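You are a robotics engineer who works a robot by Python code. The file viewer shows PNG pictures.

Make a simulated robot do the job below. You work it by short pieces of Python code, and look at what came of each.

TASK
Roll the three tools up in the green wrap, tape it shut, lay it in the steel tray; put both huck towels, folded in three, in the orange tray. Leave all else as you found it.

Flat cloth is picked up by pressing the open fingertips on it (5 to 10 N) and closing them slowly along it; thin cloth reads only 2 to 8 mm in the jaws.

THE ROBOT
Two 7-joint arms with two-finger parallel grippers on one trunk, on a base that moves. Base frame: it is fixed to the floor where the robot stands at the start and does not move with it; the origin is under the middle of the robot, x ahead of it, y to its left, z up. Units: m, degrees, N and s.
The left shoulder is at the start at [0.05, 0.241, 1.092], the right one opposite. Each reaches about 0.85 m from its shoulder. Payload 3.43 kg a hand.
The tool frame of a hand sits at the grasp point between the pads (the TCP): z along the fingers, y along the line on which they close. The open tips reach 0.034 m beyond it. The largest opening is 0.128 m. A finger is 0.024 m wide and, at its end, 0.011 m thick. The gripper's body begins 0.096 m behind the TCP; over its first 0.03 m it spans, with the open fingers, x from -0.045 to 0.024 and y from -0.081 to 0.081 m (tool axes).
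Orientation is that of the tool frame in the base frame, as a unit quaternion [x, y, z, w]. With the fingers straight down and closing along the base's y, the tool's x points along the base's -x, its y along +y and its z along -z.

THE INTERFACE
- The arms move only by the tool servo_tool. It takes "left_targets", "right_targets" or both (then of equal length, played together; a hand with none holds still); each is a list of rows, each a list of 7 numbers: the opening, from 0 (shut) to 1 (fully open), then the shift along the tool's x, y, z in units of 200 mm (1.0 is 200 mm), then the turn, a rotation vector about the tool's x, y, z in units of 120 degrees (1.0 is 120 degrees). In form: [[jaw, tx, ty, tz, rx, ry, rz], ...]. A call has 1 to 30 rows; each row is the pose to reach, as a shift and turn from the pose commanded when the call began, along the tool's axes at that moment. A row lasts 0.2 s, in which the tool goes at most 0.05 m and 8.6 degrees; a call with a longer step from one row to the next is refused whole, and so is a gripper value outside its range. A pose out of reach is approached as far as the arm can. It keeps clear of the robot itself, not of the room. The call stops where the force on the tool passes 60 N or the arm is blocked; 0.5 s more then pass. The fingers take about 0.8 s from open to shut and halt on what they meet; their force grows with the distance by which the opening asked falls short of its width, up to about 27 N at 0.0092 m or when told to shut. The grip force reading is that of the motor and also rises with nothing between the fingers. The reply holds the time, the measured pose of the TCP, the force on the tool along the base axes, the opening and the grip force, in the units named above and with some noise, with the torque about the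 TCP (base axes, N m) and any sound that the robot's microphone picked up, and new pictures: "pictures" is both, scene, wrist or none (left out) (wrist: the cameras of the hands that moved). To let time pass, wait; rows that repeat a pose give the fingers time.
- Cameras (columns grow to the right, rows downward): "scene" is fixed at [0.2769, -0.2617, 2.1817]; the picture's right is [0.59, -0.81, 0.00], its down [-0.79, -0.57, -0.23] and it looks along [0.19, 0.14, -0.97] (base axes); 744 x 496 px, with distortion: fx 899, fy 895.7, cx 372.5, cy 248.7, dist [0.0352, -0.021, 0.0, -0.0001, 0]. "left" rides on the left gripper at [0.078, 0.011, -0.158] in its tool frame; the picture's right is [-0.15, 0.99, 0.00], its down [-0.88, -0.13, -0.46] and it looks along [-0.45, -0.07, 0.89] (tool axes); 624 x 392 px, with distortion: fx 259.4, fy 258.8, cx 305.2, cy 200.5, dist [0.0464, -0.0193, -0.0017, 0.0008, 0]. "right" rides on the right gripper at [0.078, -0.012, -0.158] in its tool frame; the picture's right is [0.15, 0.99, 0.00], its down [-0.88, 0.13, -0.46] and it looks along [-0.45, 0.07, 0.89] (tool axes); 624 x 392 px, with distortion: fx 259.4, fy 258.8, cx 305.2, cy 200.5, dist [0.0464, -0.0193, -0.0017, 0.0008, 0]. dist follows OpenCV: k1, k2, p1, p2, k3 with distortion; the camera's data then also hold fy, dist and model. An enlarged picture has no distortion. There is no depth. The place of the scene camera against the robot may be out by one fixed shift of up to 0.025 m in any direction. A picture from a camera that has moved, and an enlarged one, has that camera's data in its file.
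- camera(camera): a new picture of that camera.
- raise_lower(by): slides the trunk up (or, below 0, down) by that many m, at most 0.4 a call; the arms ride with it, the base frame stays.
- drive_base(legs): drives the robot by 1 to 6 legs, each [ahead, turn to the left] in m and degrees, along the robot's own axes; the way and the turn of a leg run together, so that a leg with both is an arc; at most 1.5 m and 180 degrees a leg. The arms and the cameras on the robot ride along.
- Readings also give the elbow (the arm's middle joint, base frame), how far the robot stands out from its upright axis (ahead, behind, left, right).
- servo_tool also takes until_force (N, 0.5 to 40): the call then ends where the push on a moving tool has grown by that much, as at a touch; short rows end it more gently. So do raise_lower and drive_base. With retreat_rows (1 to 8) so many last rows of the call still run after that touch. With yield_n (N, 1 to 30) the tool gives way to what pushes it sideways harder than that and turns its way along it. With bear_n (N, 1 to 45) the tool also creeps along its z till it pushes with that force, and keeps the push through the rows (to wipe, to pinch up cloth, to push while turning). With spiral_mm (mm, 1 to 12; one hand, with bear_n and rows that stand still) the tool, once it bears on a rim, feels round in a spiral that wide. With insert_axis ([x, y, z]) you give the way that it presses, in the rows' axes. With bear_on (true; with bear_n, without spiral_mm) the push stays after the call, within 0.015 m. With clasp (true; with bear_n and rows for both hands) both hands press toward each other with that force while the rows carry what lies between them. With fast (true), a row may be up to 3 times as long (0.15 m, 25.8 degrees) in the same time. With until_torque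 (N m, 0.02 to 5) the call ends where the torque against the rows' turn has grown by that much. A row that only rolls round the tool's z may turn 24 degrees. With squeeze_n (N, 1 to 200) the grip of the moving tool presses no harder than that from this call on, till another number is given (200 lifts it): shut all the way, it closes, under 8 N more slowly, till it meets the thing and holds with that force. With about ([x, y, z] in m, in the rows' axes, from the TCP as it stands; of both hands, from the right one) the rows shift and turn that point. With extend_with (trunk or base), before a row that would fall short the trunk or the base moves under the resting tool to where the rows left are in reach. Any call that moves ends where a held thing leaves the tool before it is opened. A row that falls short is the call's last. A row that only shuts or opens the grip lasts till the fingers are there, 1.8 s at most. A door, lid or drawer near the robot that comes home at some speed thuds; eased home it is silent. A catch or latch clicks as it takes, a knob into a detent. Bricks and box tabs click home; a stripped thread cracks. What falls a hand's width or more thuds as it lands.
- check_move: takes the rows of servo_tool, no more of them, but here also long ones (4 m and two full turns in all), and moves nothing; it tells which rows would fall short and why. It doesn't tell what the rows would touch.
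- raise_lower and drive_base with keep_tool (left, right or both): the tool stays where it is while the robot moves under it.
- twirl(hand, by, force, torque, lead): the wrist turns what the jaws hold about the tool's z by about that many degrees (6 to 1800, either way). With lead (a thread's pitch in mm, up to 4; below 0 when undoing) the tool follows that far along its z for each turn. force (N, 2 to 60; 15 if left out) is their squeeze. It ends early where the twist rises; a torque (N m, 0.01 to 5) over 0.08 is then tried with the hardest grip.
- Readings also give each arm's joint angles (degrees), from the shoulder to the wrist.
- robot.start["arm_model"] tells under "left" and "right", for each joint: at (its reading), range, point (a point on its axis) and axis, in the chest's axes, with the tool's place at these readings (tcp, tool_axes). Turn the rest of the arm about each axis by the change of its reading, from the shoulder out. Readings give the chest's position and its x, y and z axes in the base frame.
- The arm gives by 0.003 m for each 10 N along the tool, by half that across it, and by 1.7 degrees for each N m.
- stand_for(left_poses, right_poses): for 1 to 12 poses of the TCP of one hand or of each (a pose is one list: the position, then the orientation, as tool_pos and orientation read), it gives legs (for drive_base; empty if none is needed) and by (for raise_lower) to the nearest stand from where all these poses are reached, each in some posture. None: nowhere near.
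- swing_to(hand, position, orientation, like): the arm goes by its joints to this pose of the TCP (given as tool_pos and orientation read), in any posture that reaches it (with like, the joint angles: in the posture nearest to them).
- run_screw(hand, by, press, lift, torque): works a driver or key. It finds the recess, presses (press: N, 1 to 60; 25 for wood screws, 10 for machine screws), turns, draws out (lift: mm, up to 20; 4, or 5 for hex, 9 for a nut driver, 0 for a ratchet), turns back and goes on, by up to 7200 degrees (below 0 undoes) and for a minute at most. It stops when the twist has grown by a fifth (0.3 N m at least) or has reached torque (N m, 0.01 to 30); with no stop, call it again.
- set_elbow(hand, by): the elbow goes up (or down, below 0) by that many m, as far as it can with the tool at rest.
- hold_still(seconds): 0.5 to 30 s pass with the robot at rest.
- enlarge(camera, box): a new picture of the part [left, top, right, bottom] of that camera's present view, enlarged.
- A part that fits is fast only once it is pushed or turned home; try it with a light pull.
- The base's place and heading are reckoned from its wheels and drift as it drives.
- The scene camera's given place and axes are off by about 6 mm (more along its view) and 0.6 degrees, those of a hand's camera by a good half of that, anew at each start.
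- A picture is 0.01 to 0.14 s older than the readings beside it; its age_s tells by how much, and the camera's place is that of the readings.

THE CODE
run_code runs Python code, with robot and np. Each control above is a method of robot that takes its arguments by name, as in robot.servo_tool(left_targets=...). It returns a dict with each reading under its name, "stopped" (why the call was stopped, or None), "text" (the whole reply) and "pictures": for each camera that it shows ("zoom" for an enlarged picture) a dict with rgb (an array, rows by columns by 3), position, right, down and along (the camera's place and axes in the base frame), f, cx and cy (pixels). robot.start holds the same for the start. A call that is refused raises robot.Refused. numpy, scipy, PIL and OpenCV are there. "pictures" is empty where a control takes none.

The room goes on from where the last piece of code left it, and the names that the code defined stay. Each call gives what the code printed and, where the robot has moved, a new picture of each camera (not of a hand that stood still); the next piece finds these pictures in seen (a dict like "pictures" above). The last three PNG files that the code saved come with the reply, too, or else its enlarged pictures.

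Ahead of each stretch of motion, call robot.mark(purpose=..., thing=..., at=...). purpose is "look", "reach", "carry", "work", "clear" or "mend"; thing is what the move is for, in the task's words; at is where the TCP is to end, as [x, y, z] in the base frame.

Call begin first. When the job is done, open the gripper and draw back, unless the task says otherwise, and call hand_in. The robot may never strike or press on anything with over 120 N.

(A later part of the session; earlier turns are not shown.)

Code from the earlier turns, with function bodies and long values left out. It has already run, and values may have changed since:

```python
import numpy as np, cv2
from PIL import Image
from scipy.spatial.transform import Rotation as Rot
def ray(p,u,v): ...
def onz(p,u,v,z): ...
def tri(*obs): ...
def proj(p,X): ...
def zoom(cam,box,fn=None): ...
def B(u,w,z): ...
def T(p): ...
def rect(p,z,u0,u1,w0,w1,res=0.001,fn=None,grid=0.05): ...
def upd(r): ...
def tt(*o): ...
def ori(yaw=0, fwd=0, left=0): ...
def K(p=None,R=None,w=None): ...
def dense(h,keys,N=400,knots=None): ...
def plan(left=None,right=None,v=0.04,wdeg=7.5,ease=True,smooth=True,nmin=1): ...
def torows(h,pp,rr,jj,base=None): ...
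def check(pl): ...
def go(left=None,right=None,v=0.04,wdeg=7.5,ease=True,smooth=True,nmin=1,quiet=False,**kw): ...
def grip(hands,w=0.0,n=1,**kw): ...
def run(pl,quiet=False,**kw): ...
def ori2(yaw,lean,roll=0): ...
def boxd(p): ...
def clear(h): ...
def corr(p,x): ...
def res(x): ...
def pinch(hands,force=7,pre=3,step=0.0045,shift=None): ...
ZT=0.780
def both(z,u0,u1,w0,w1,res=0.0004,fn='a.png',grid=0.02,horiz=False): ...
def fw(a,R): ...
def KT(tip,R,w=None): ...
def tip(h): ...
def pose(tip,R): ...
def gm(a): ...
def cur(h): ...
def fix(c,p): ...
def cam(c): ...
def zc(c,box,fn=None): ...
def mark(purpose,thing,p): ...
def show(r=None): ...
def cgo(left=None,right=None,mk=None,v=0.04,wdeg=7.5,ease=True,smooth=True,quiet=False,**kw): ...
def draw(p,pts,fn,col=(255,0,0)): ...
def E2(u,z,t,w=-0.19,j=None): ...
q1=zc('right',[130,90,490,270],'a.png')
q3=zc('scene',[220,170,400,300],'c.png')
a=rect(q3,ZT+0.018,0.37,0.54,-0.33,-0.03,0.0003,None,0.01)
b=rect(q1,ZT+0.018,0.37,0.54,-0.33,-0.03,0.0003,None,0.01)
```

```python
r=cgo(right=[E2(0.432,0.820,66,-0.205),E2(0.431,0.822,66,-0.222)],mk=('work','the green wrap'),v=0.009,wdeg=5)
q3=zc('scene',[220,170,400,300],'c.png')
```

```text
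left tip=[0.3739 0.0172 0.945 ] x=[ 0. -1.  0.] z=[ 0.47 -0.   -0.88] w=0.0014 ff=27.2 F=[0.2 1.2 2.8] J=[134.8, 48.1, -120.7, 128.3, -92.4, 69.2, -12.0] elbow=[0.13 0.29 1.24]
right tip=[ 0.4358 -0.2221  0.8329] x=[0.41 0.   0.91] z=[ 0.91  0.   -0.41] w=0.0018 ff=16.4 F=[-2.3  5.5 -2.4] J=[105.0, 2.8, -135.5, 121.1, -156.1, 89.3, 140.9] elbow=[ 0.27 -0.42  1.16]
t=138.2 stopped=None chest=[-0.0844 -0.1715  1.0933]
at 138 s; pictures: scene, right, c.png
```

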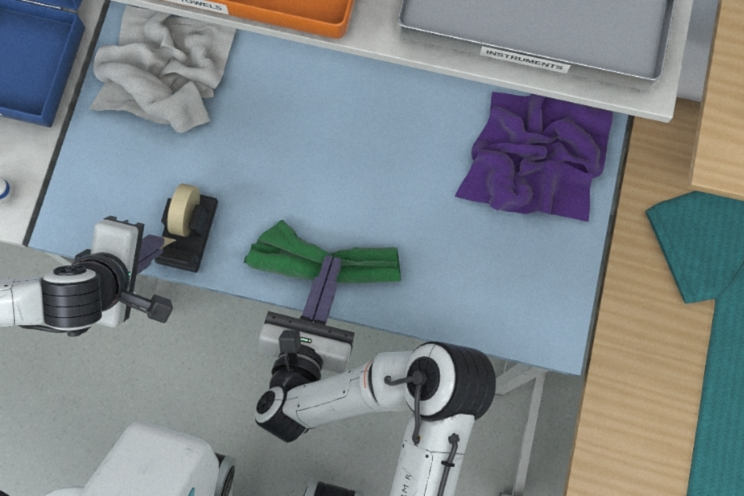

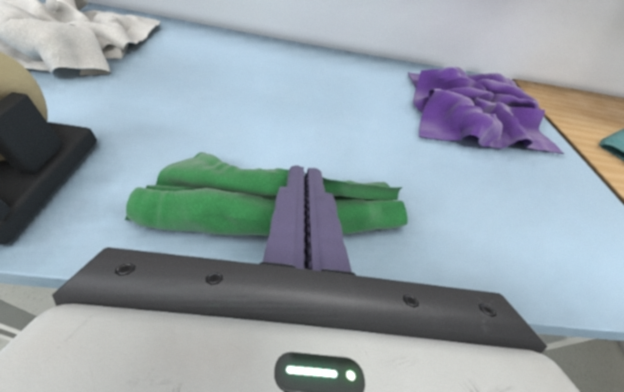

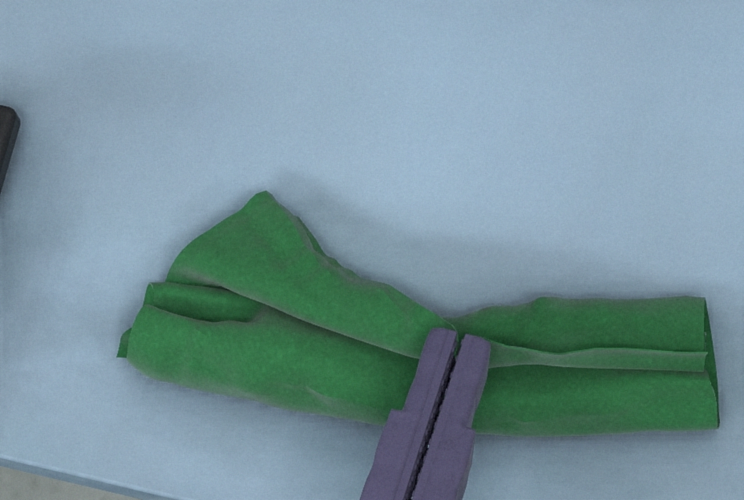

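```python
q1=zc('right',[110,110,430,270],'a.png')
a=rect(q3,ZT+0.015,0.37,0.52,-0.35,-0.05,0.0003,None,0.01);b=rect(q1,ZT+0.012,0.37,0.52,-0.35,-0.05,0.0003,None,0.01)
Image.fromarray(np.vstack([a,b])).save('b.png')
```

```text
at 138 s; pictures: a.png, b.png
```

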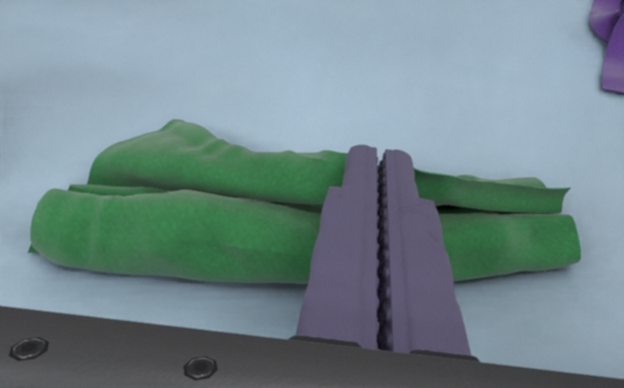

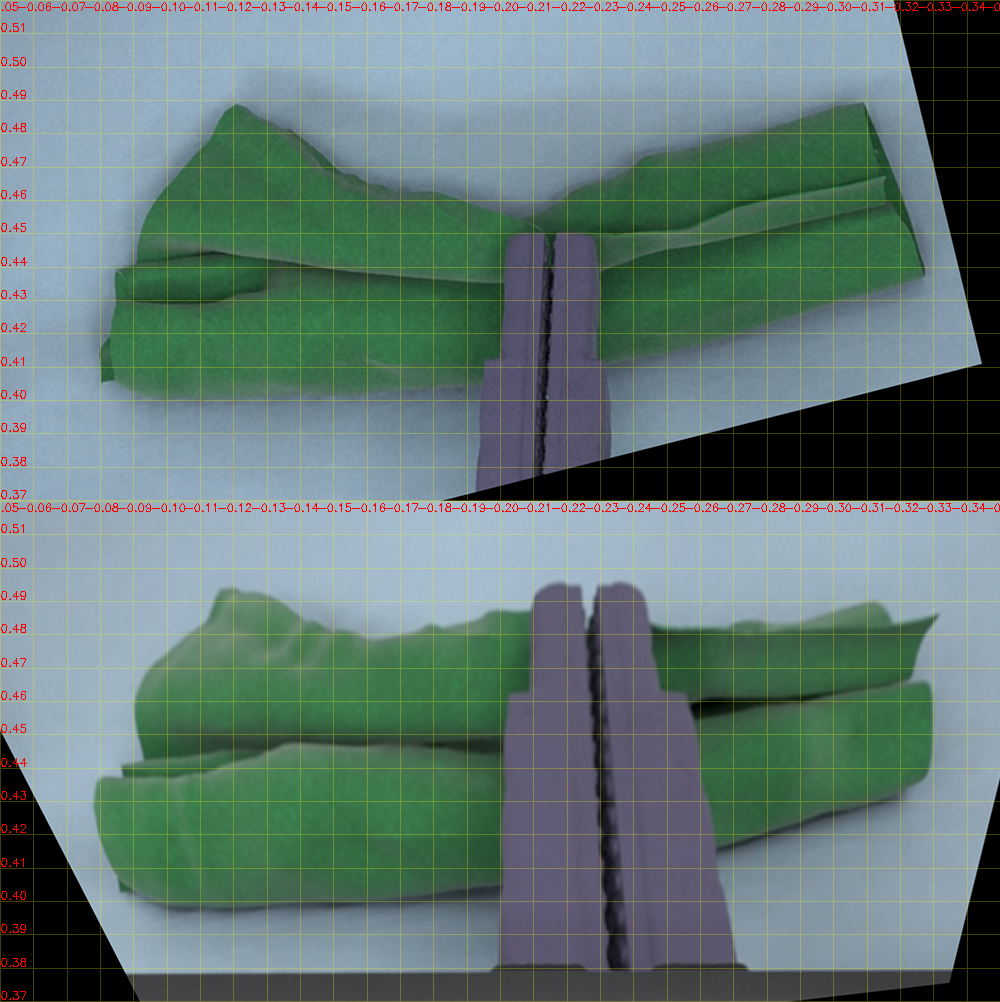

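```python
cgo(right=[E2(0.428,0.806,68,-0.214)],mk=('work','the green wrap'),v=0.008,quiet=True)
mark('clear','the green wrap',[0.37,-0.214,0.84])
grip('right',0.016)
RC=fw(4,ori2(-90,28))
r=cgo(right=[E2(0.405,0.816,68,-0.214,0.016),KT([0.43,-0.19,0.865],fw(40,ori2(-140,15)),0.024),KT([0.478,-0.135,0.845],RC,0.03)],mk=('mend','the left corner of the green wrap'),v=0.03)
q3=zc('scene',[220,170,420,300],'c.png');q1=zc('right',[170,40,430,240],'a.png')
```

```text
left tip=[0.374  0.0171 0.9449] x=[ 0. -1.  0.] z=[ 0.47 -0.   -0.88] w=0.0014 ff=27.1 F=[-1.1  1.   1.5] J=[135.0, 48.1, -120.6, 128.2, -92.2, 69.3, -12.1] elbow=[0.13 0.29 1.24]
right tip=[ 0.4785 -0.1349  0.8447] x=[-0.03  0.88  0.47] z=[ 0.06  0.47 -0.88] w=0.0288 ff=0.0 F=[-1.5  1.1  0.2] J=[101.6, 14.3, -112.2, 69.1, -53.6, 53.5, -49.1] elbow=[ 0.26 -0.47  1.15]
t=143.7 stopped=None chest=[-0.0843 -0.1714  1.0924]
at 144 s; pictures: scene, right, c.png, a.png
```

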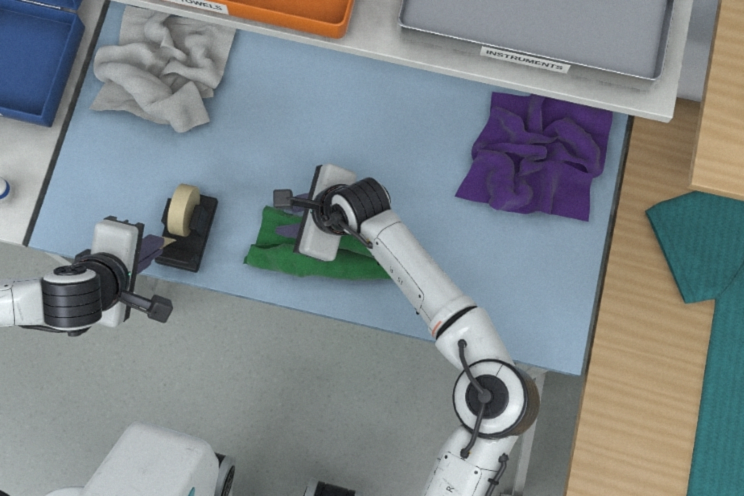

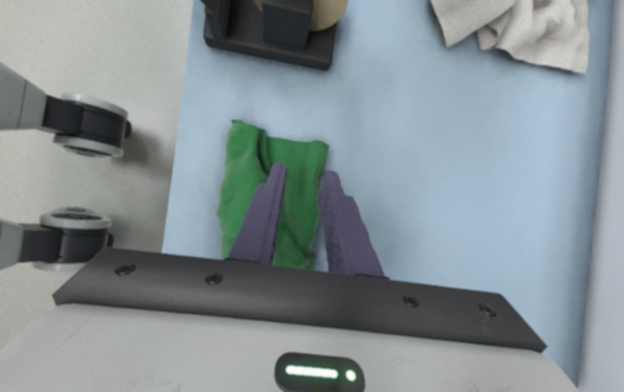

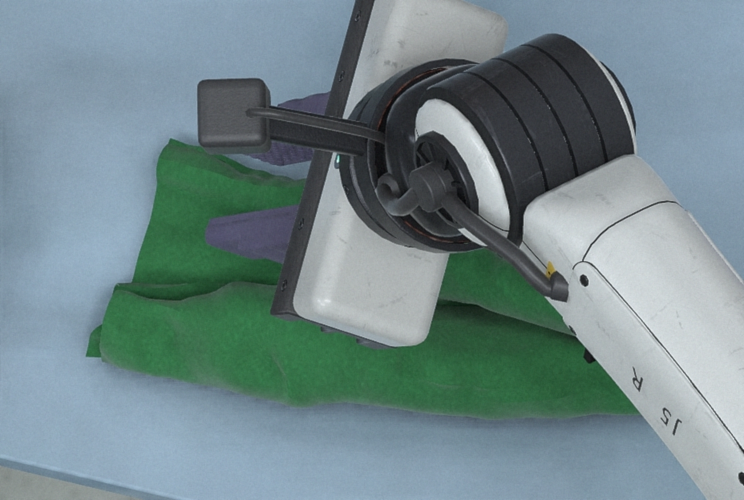

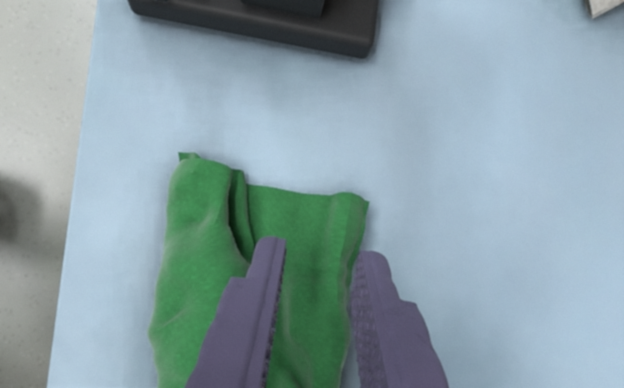

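```python
RC=fw(4,ori2(-90,35))
r=cgo(right=[KT([0.50,-0.245,0.85],RC,0.03)],mk=('mend','the last flap of the green wrap'),v=0.03)
q3=zc('scene',[220,170,420,300],'c.png');q1=zc('right',[130,10,450,260],'a.png')
a=rect(q3,ZT+0.008,0.38,0.55,-0.35,-0.05,0.0003,None,0.01);b=rect(q1,ZT+0.008,0.38,0.55,-0.35,-0.05,0.0003,None,0.01)
Image.fromarray(np.vstack([a,b])).save('b.png')
```

```text
left tip=[0.3739 0.0173 0.945 ] x=[ 0. -1.  0.] z=[ 0.47 -0.   -0.88] w=0.0014 ff=26.9 F=[-1.6  1.   1.4] J=[134.9, 48.1, -120.6, 128.2, -92.2, 69.3, -12.1] elbow=[0.13 0.29 1.24]
right tip=[ 0.5    -0.2455  0.8503] x=[-0.04  0.82  0.57] z=[ 0.06  0.57 -0.82] w=0.0288 ff=0.0 F=[-1.7  2.2  0.5] J=[96.5, 30.7, -106.1, 68.5, -49.6, 59.2, -66.5] elbow=[ 0.24 -0.56  1.12]
t=145.2 stopped=None chest=[-0.0843 -0.1714  1.0924]
at 145 s; pictures: scene, right, c.png, a.png, b.png
```

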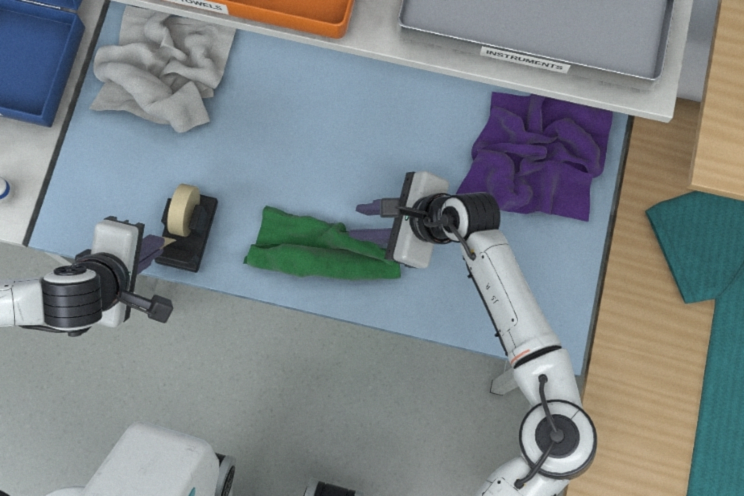

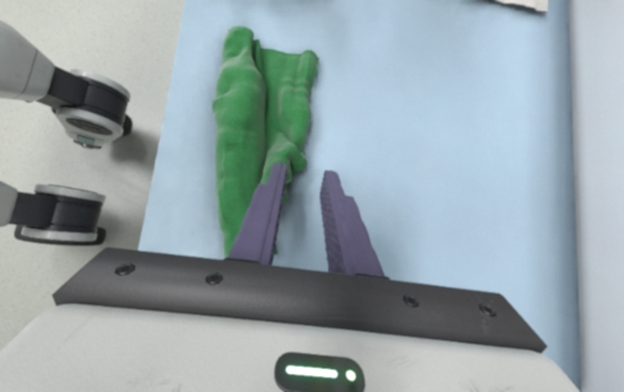

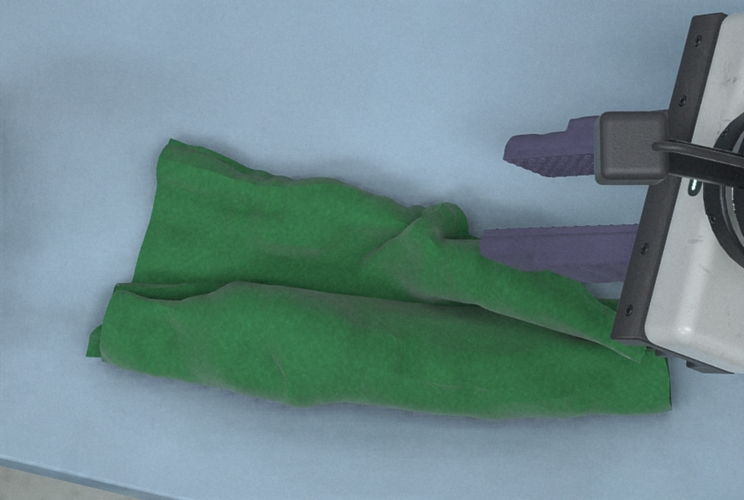

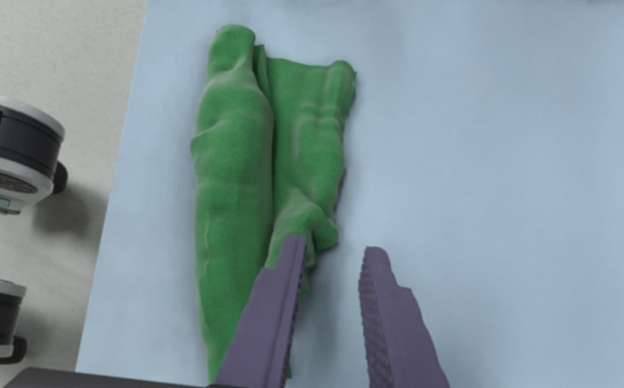

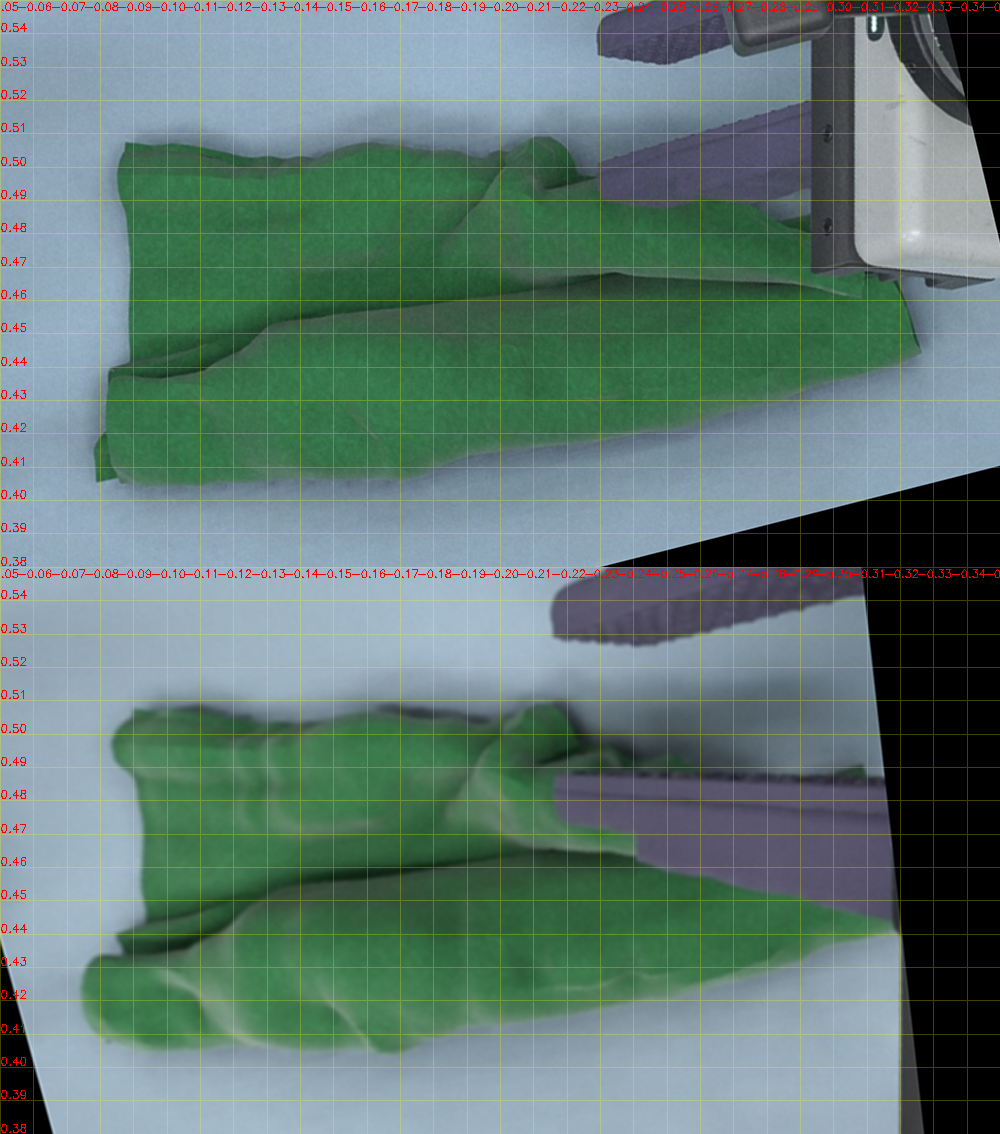

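```python
RC=ori2(-85,8)
cgo(right=[KT([0.498,-0.16,0.83],ori2(-86,16),0.026),KT([0.497,-0.142,0.81],RC),KT([0.497,-0.140,0.785],RC)],mk=('mend','the last flap of the green wrap'),v=0.025,quiet=True)
q1=zc('right',[220,80,400,220],'a.png')
r=pinch('right',force=6,pre=2,step=0.009)
q1=zc('right',[220,80,400,220],'b.png')
```

```text
left tip=[0.3735 0.0171 0.9452] x=[ 0. -1.  0.] z=[ 0.47 -0.   -0.88] w=0.0014 ff=27.2 F=[0.2 2.7 2.1] J=[134.9, 48.1, -120.6, 128.2, -92.2, 69.3, -12.1] elbow=[0.13 0.29 1.24]
right tip=[ 0.4969 -0.1398  0.7827] x=[-0.08  0.99  0.14] z=[-0.01  0.14 -0.99] w=0.0022 ff=16.3 F=[-1.2  0.7  5.9] J=[94.6, -8.3, -117.9, 36.7, -57.3, 72.6, -56.0] elbow=[ 0.27 -0.35  1.11]
t=149.0 stopped=None chest=[-0.0848 -0.1715  1.0924]
at 149 s; pictures: scene, right, a.png, b.png
```

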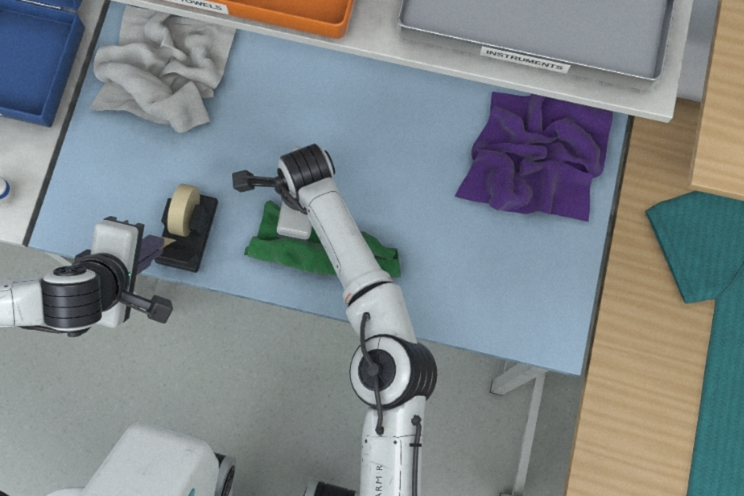

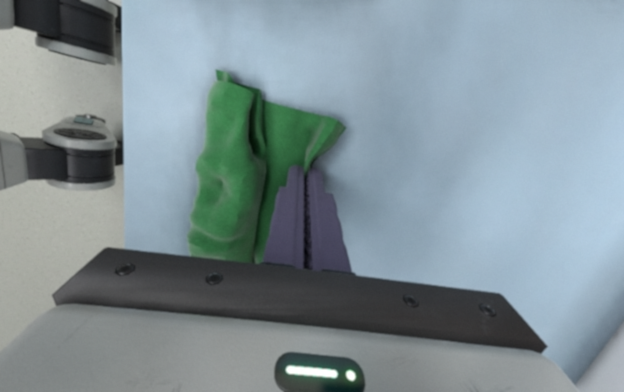

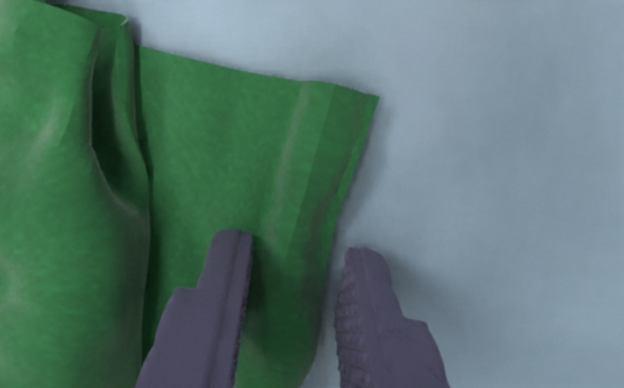

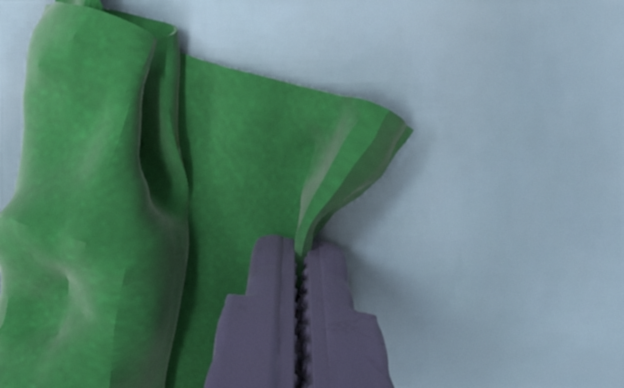

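```python
def yz(a,R): return Rot.from_euler('z',a,degrees=True)*R
def RH(t,l=8): return yz(6,fw(t,ori2(-90,l)))
r=cgo(right=[KT([0.494,-0.140,0.797],RH(5)),KT([0.480,-0.141,0.814],RH(14)),KT([0.460,-0.143,0.819],RH(25)),KT([0.444,-0.145,0.812],RH(32))],mk=('work','the green wrap'),v=0.01,wdeg=5)
q3=zc('scene',[220,170,420,300],'c.png');q1=zc('right',[190,30,430,260],'a.png');q2=zc('left',[210,0,410,110],'b.png')
```

```text
left tip=[0.3739 0.0172 0.9451] x=[ 0. -1.  0.] z=[ 0.47 -0.   -0.88] w=0.0014 ff=26.7 F=[0.4 0.8 0.5] J=[135.1, 48.1, -120.5, 128.1, -92.0, 69.4, -12.2] elbow=[0.13 0.29 1.24]
right tip=[ 0.4441 -0.1446  0.8094] x=[-0.18  0.98  0.12] z=[ 0.51  0.2  -0.84] w=0.0022 ff=16.0 F=[-3.3  3.3 -0.8] J=[115.6, 6.0, -129.0, 102.5, -111.0, 41.9, 11.3] elbow=[ 0.25 -0.43  1.21]
t=151.6 stopped=None chest=[-0.0845 -0.1714  1.0914]
at 152 s; pictures: scene, right, c.png, a.png, b.png
```

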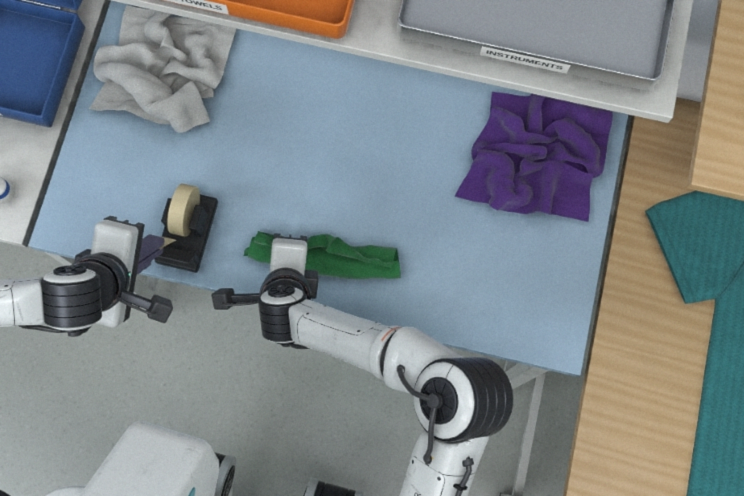

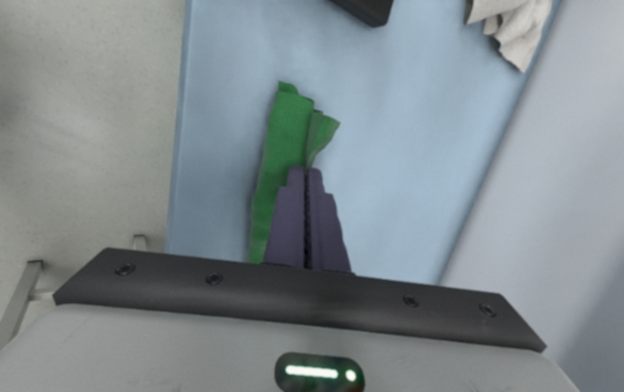

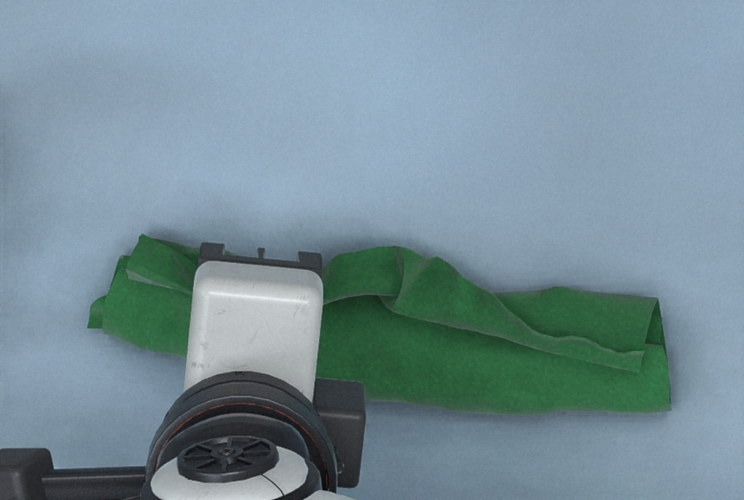

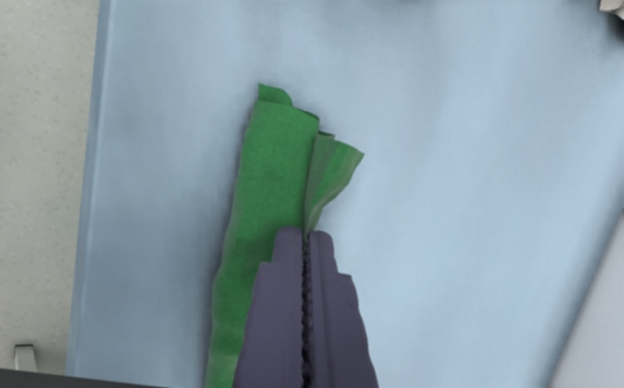

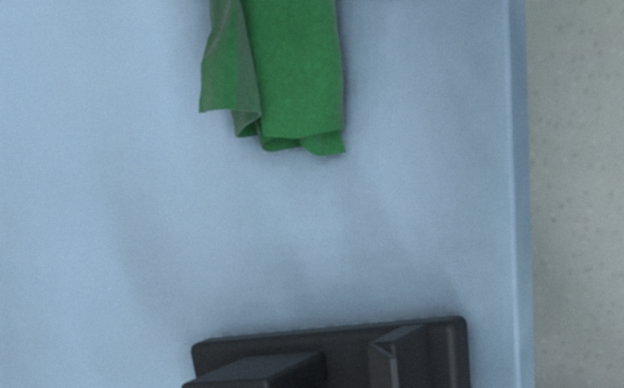

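```python
q4=zc('scene',[290,210,410,295],'c.png')
rect(q4,ZT+0.018,0.39,0.51,-0.34,-0.14,0.0002,'b.png',0.01);
```

```text
at 152 s; pictures: c.png, b.png
```

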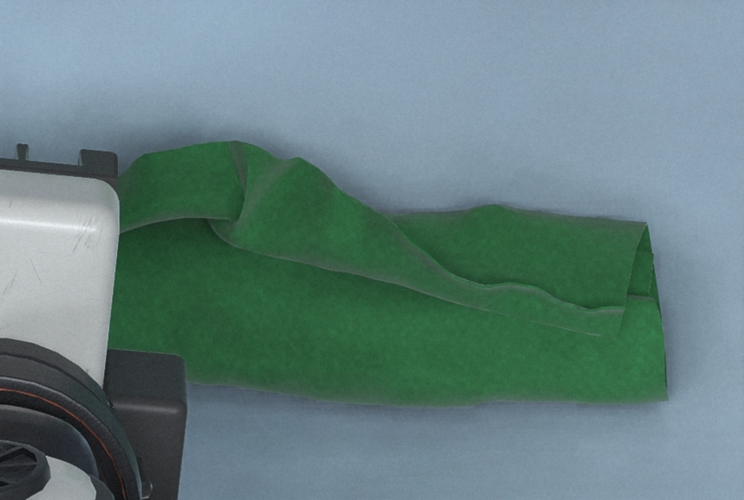

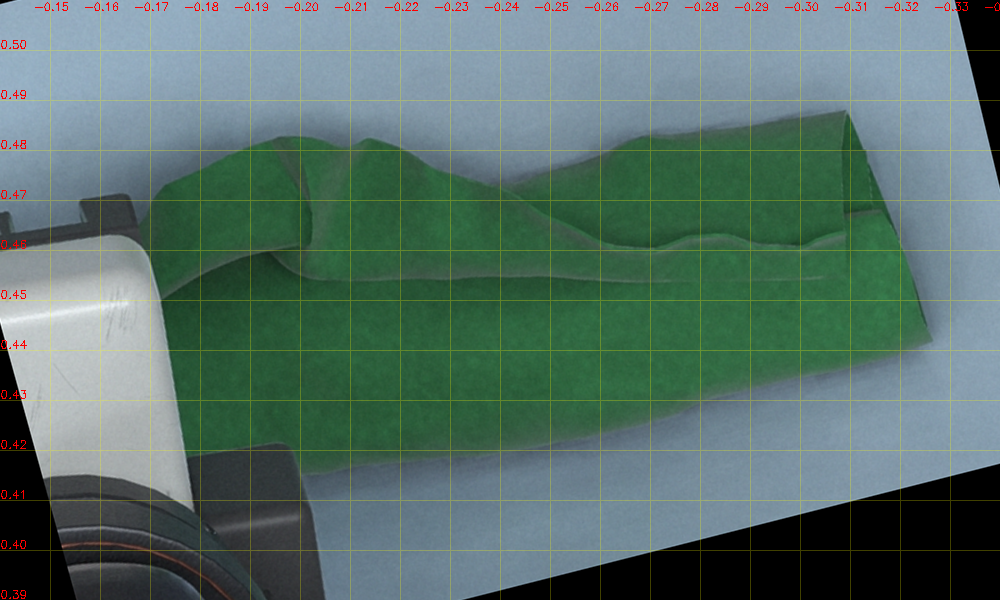

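```python
q2=zc('left',[250,0,370,70]);print('lip left',tt((q3,141,235),(q1,364,153)))
```

```text
lip left (array([ 0.4546, -0.0944,  0.8242]), [0.0006, 0.0006])
at 152 s; pictures: 237_zoom.png
```

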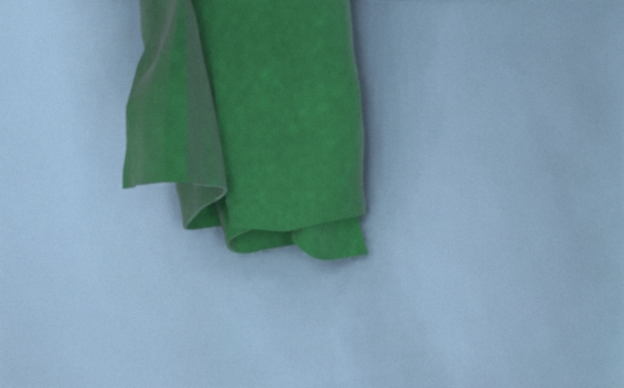

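```python
r=cgo(right=[KT([0.432,-0.146,0.8075],RH(38))],mk=('work','the green wrap'),v=0.006,wdeg=4,quiet=True)
q3=zc('scene',[220,190,420,310],'a.png')
mark('clear','the green wrap',[0.40,-0.15,0.86])
grip('right',0.012)
r=cgo(right=[KT([0.416,-0.152,0.828],RH(36),0.012),KT([0.44,-0.22,0.86],RH(18,20),0.004),KT([0.486,-0.29,0.84],RH(0,28),0.0)],mk=('reach','the edge of the green wrap'),v=0.03)
q3=zc('scene',[220,190,420,310],'c.png');q1=zc('right',[170,0,430,230],'b.png')
```

```text
left tip=[0.374  0.0168 0.9451] x=[ 0. -1.  0.] z=[ 0.47 -0.   -0.88] w=0.0014 ff=26.8 F=[ 0.3 -0.2  0.2] J=[135.0, 48.0, -120.6, 128.2, -92.2, 69.3, -12.1] elbow=[0.13 0.29 1.24]
right tip=[ 0.486  -0.2899  0.8397] x=[-0.09  0.88  0.47] z=[-0.06  0.47 -0.88] w=0.0000 ff=19.8 F=[-0.2  0.1  1.6] J=[98.3, 29.0, -109.5, 62.4, -49.0, 70.1, -72.9] elbow=[ 0.24 -0.55  1.13]
t=155.4 stopped=None chest=[-0.0843 -0.1716  1.0924]
at 155 s; pictures: scene, right, a.png, c.png, b.png
```

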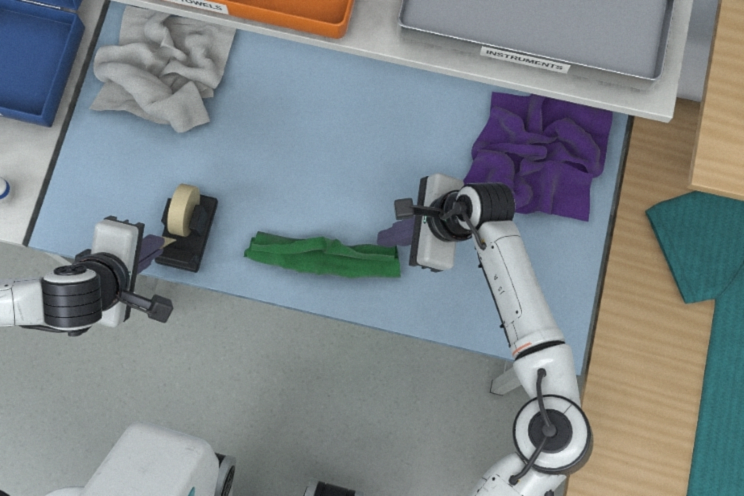

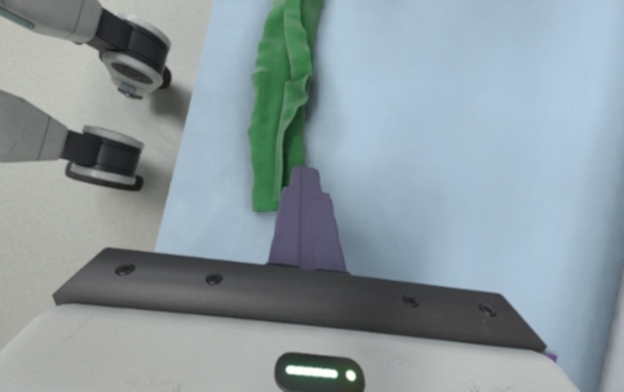

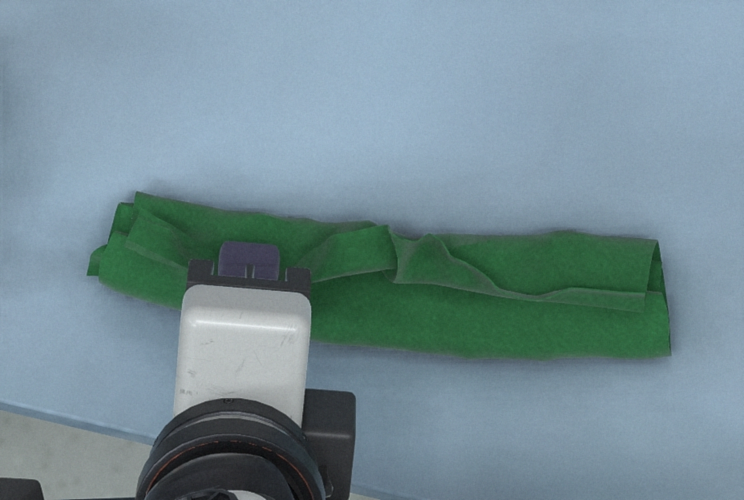

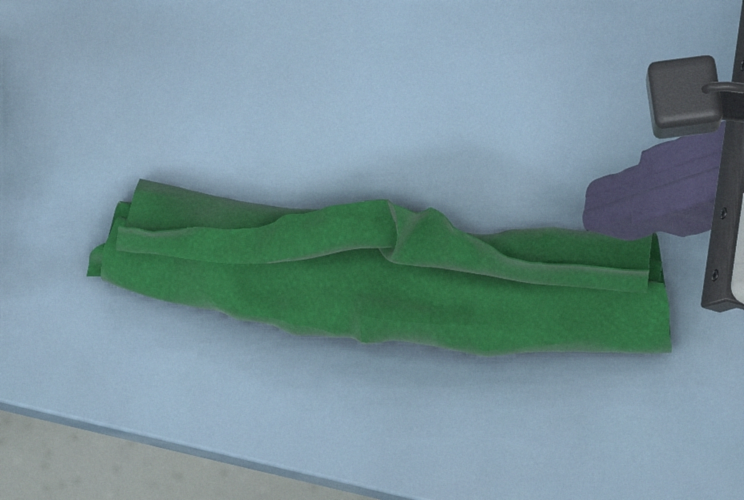

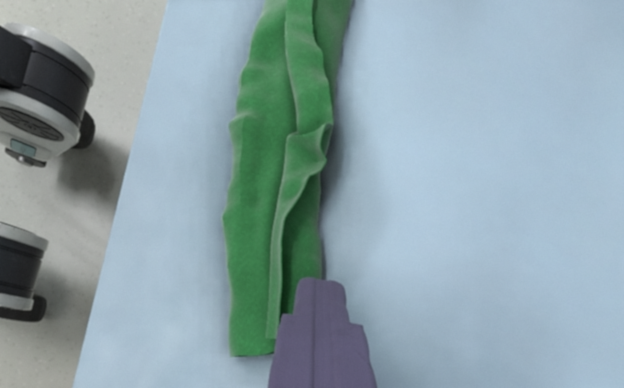

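```python
for n,a,b in [('right corner top',(649,270),(280,335)),('right corner base',(648,291),(267,338)),('pleat top L',(388,200),(334,125)),('pleat base',(385,248),(298,133)),('lip R peak',(432,208),(326,160)),('rear right',(670,352),(230,355))]:
    print(n,tt((q3,*a),(q1,*b)))
a=rect(q3,ZT+0.022,0.38,0.51,-0.35,-0.05,0.0003,None,0.01);b=rect(q1,ZT+0.022,0.38,0.51,-0.35,-0.05,0.0003,None,0.01)
Image.fromarray(np.vstack([a,b])).save('b.png')
q2=zc('left',[250,0,370,70],'a.png')
```

```text
right corner top (array([ 0.4719, -0.3085,  0.8119]), [0.0005, 0.0005])
right corner base (array([ 0.4651, -0.3108,  0.8027]), [0.0003, 0.0003])
pleat top L (array([ 0.4729, -0.1956,  0.8186]), [0.0002, 0.0002])
pleat base (array([ 0.4549, -0.1986,  0.8062]), [0.0002, 0.0002])
lip R peak (array([ 0.4735, -0.2147,  0.8196]), [0.0001, 0.0001])
rear right (array([ 0.4456, -0.3257,  0.7845]), [0.0002, 0.0002])
at 155 s; pictures: b.png, a.png
```

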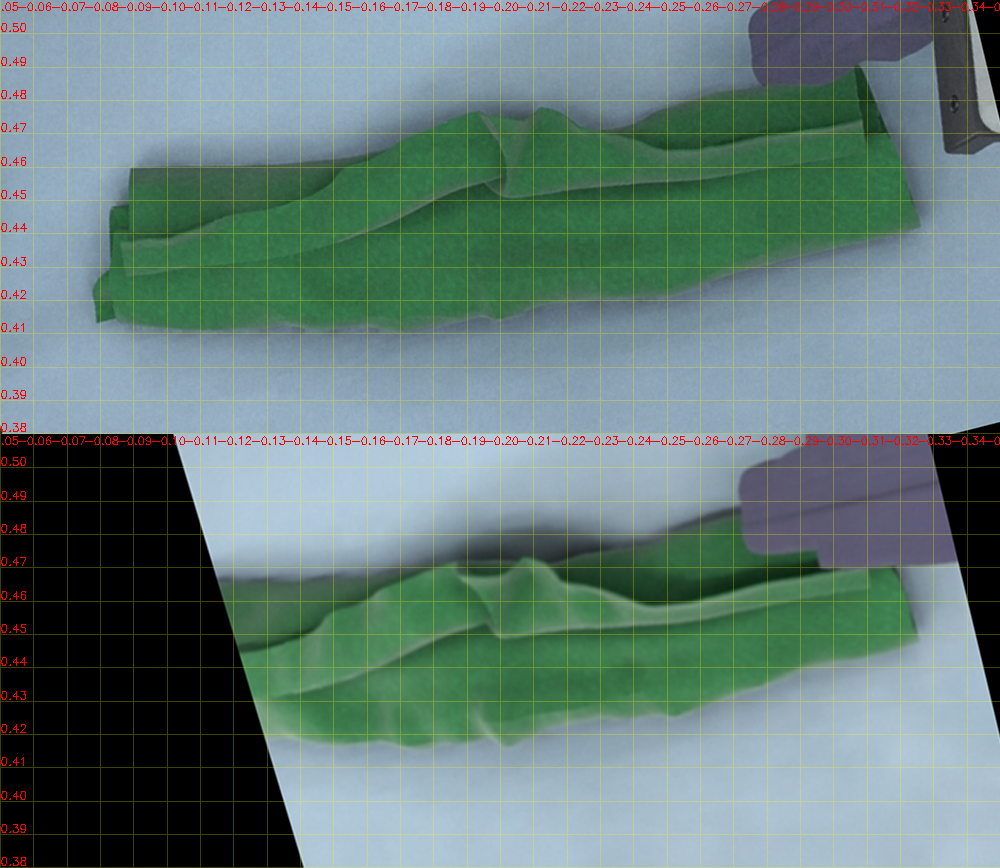

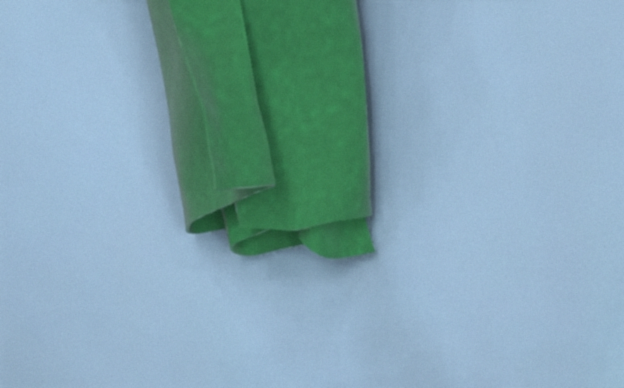

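```python
RW=RH(0,26)
r=cgo(right=[KT([0.496,-0.235,0.822],RW),KT([0.490,-0.217,0.809],RW),KT([0.482,-0.216,0.811],RW),KT([0.469,-0.216,0.817],RW),KT([0.455,-0.217,0.816],RW),KT([0.443,-0.218,0.811],RW),KT([0.440,-0.219,0.805],RW)],mk=('work','the edge of the green wrap'),v=0.012)
q3=zc('scene',[220,190,420,310],'c.png');q1=zc('right',[190,30,410,230],'b.png')
```

```text
left tip=[0.374  0.0169 0.9452] x=[ 0. -1.  0.] z=[ 0.47 -0.   -0.88] w=0.0014 ff=27.0 F=[ 0.6 -0.1  0.9] J=[134.9, 48.1, -120.6, 128.2, -92.2, 69.3, -12.1] elbow=[0.13 0.29 1.24]
right tip=[ 0.4405 -0.2186  0.8053] x=[-0.1   0.89  0.44] z=[-0.04  0.44 -0.9 ] w=0.0000 ff=20.1 F=[-2.4  1.3  1.1] J=[99.5, 25.9, -113.9, 77.4, -53.9, 57.2, -58.9] elbow=[ 0.25 -0.53  1.13]
t=158.4 stopped=None chest=[-0.0845 -0.1714  1.0924]
at 158 s; pictures: scene, right, c.png, b.png
```

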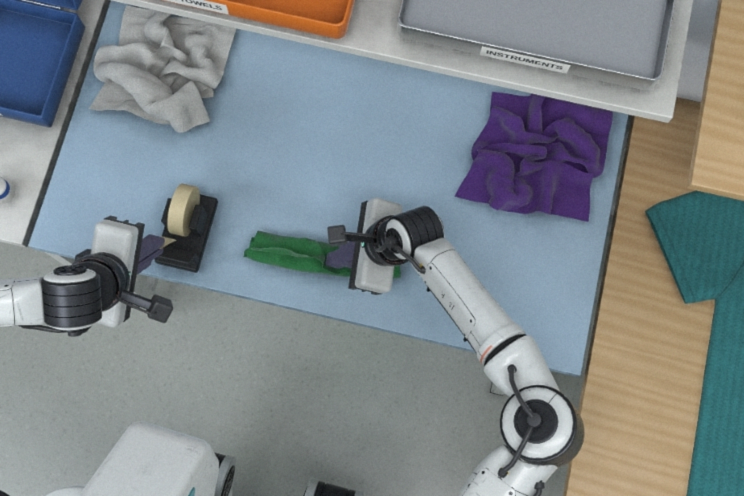

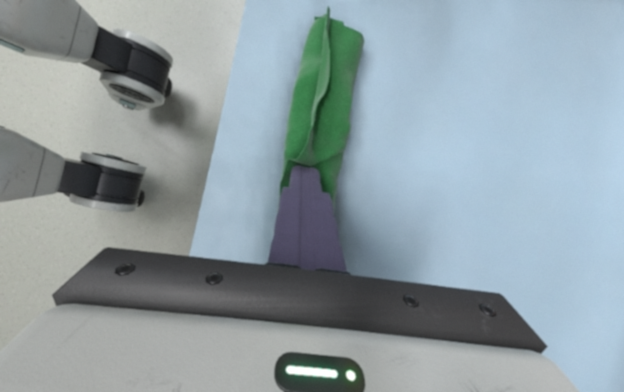

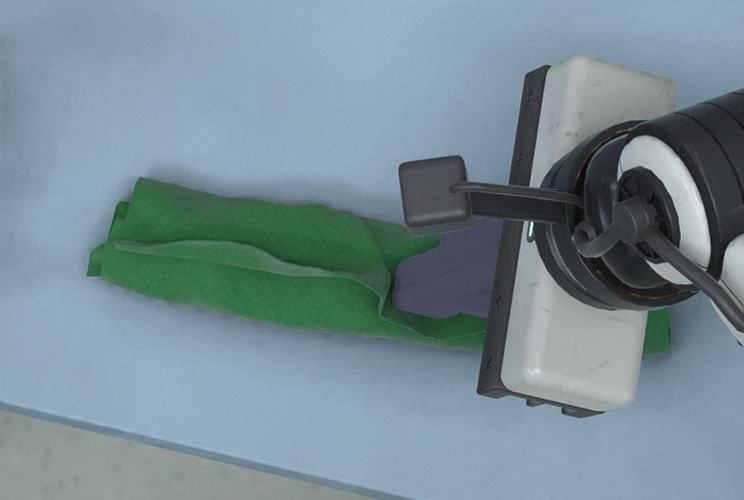

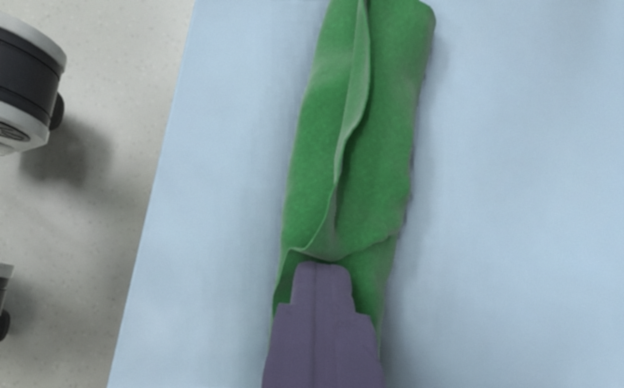

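```python
q4=zc('scene',[260,215,370,290],'c.png')
a=rect(q4,ZT+0.022,0.39,0.49,-0.26,-0.11,0.00016,None,0.01);b=rect(q1,ZT+0.022,0.39,0.49,-0.26,-0.11,0.00016,None,0.01)
Image.fromarray(np.vstack([a,b])).save('b.png')
```

```text
at 158 s; pictures: c.png, b.png
```

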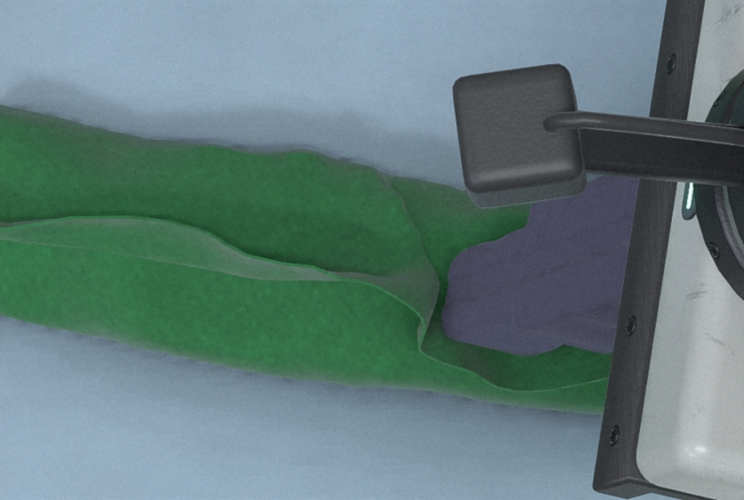

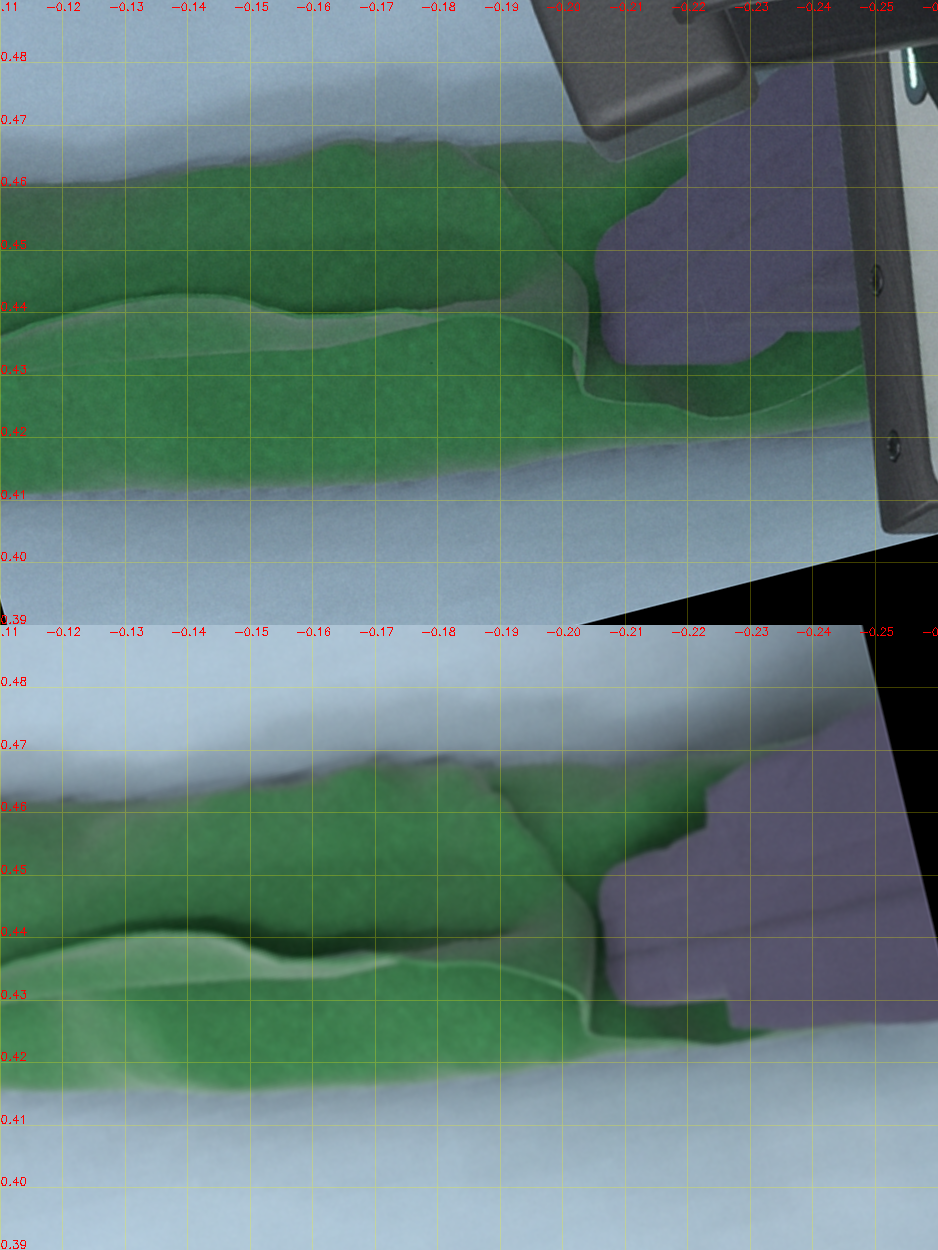

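```python
def LT(t): return yz(5,fw(t,ori(90)))
r=cgo(left=[KT([0.395,-0.07,0.94],fw(36,ori(92))),KT([0.432,-0.183,0.882],LT(50))],mk=('carry','the tape','left'),v=0.03)
q3=zc('scene',[240,190,400,310],'c.png');q1=zc('right',[190,0,430,200],'b.png');q2=zc('left',[200,60,400,220],'a.png')
```

```text
left tip=[ 0.4314 -0.1836  0.8813] x=[ 0.09 -1.    0.  ] z=[ 0.76  0.06 -0.64] w=0.0014 ff=27.3 F=[-0.9  2.3  2.9] J=[118.1, -1.2, -120.9, 111.0, -120.5, 75.6, 36.6] elbow=[0.25 0.04 1.23]
right tip=[ 0.4403 -0.2186  0.8053] x=[-0.1   0.89  0.44] z=[-0.04  0.44 -0.9 ] w=0.0000 ff=20.1 F=[-1.5  2.1  0.1] J=[99.5, 25.9, -114.0, 77.4, -53.8, 57.2, -58.8] elbow=[ 0.25 -0.53  1.13]
t=160.6 stopped=None chest=[-0.0844 -0.1713  1.0922]
at 161 s; pictures: scene, left, c.png, b.png, a.png
```

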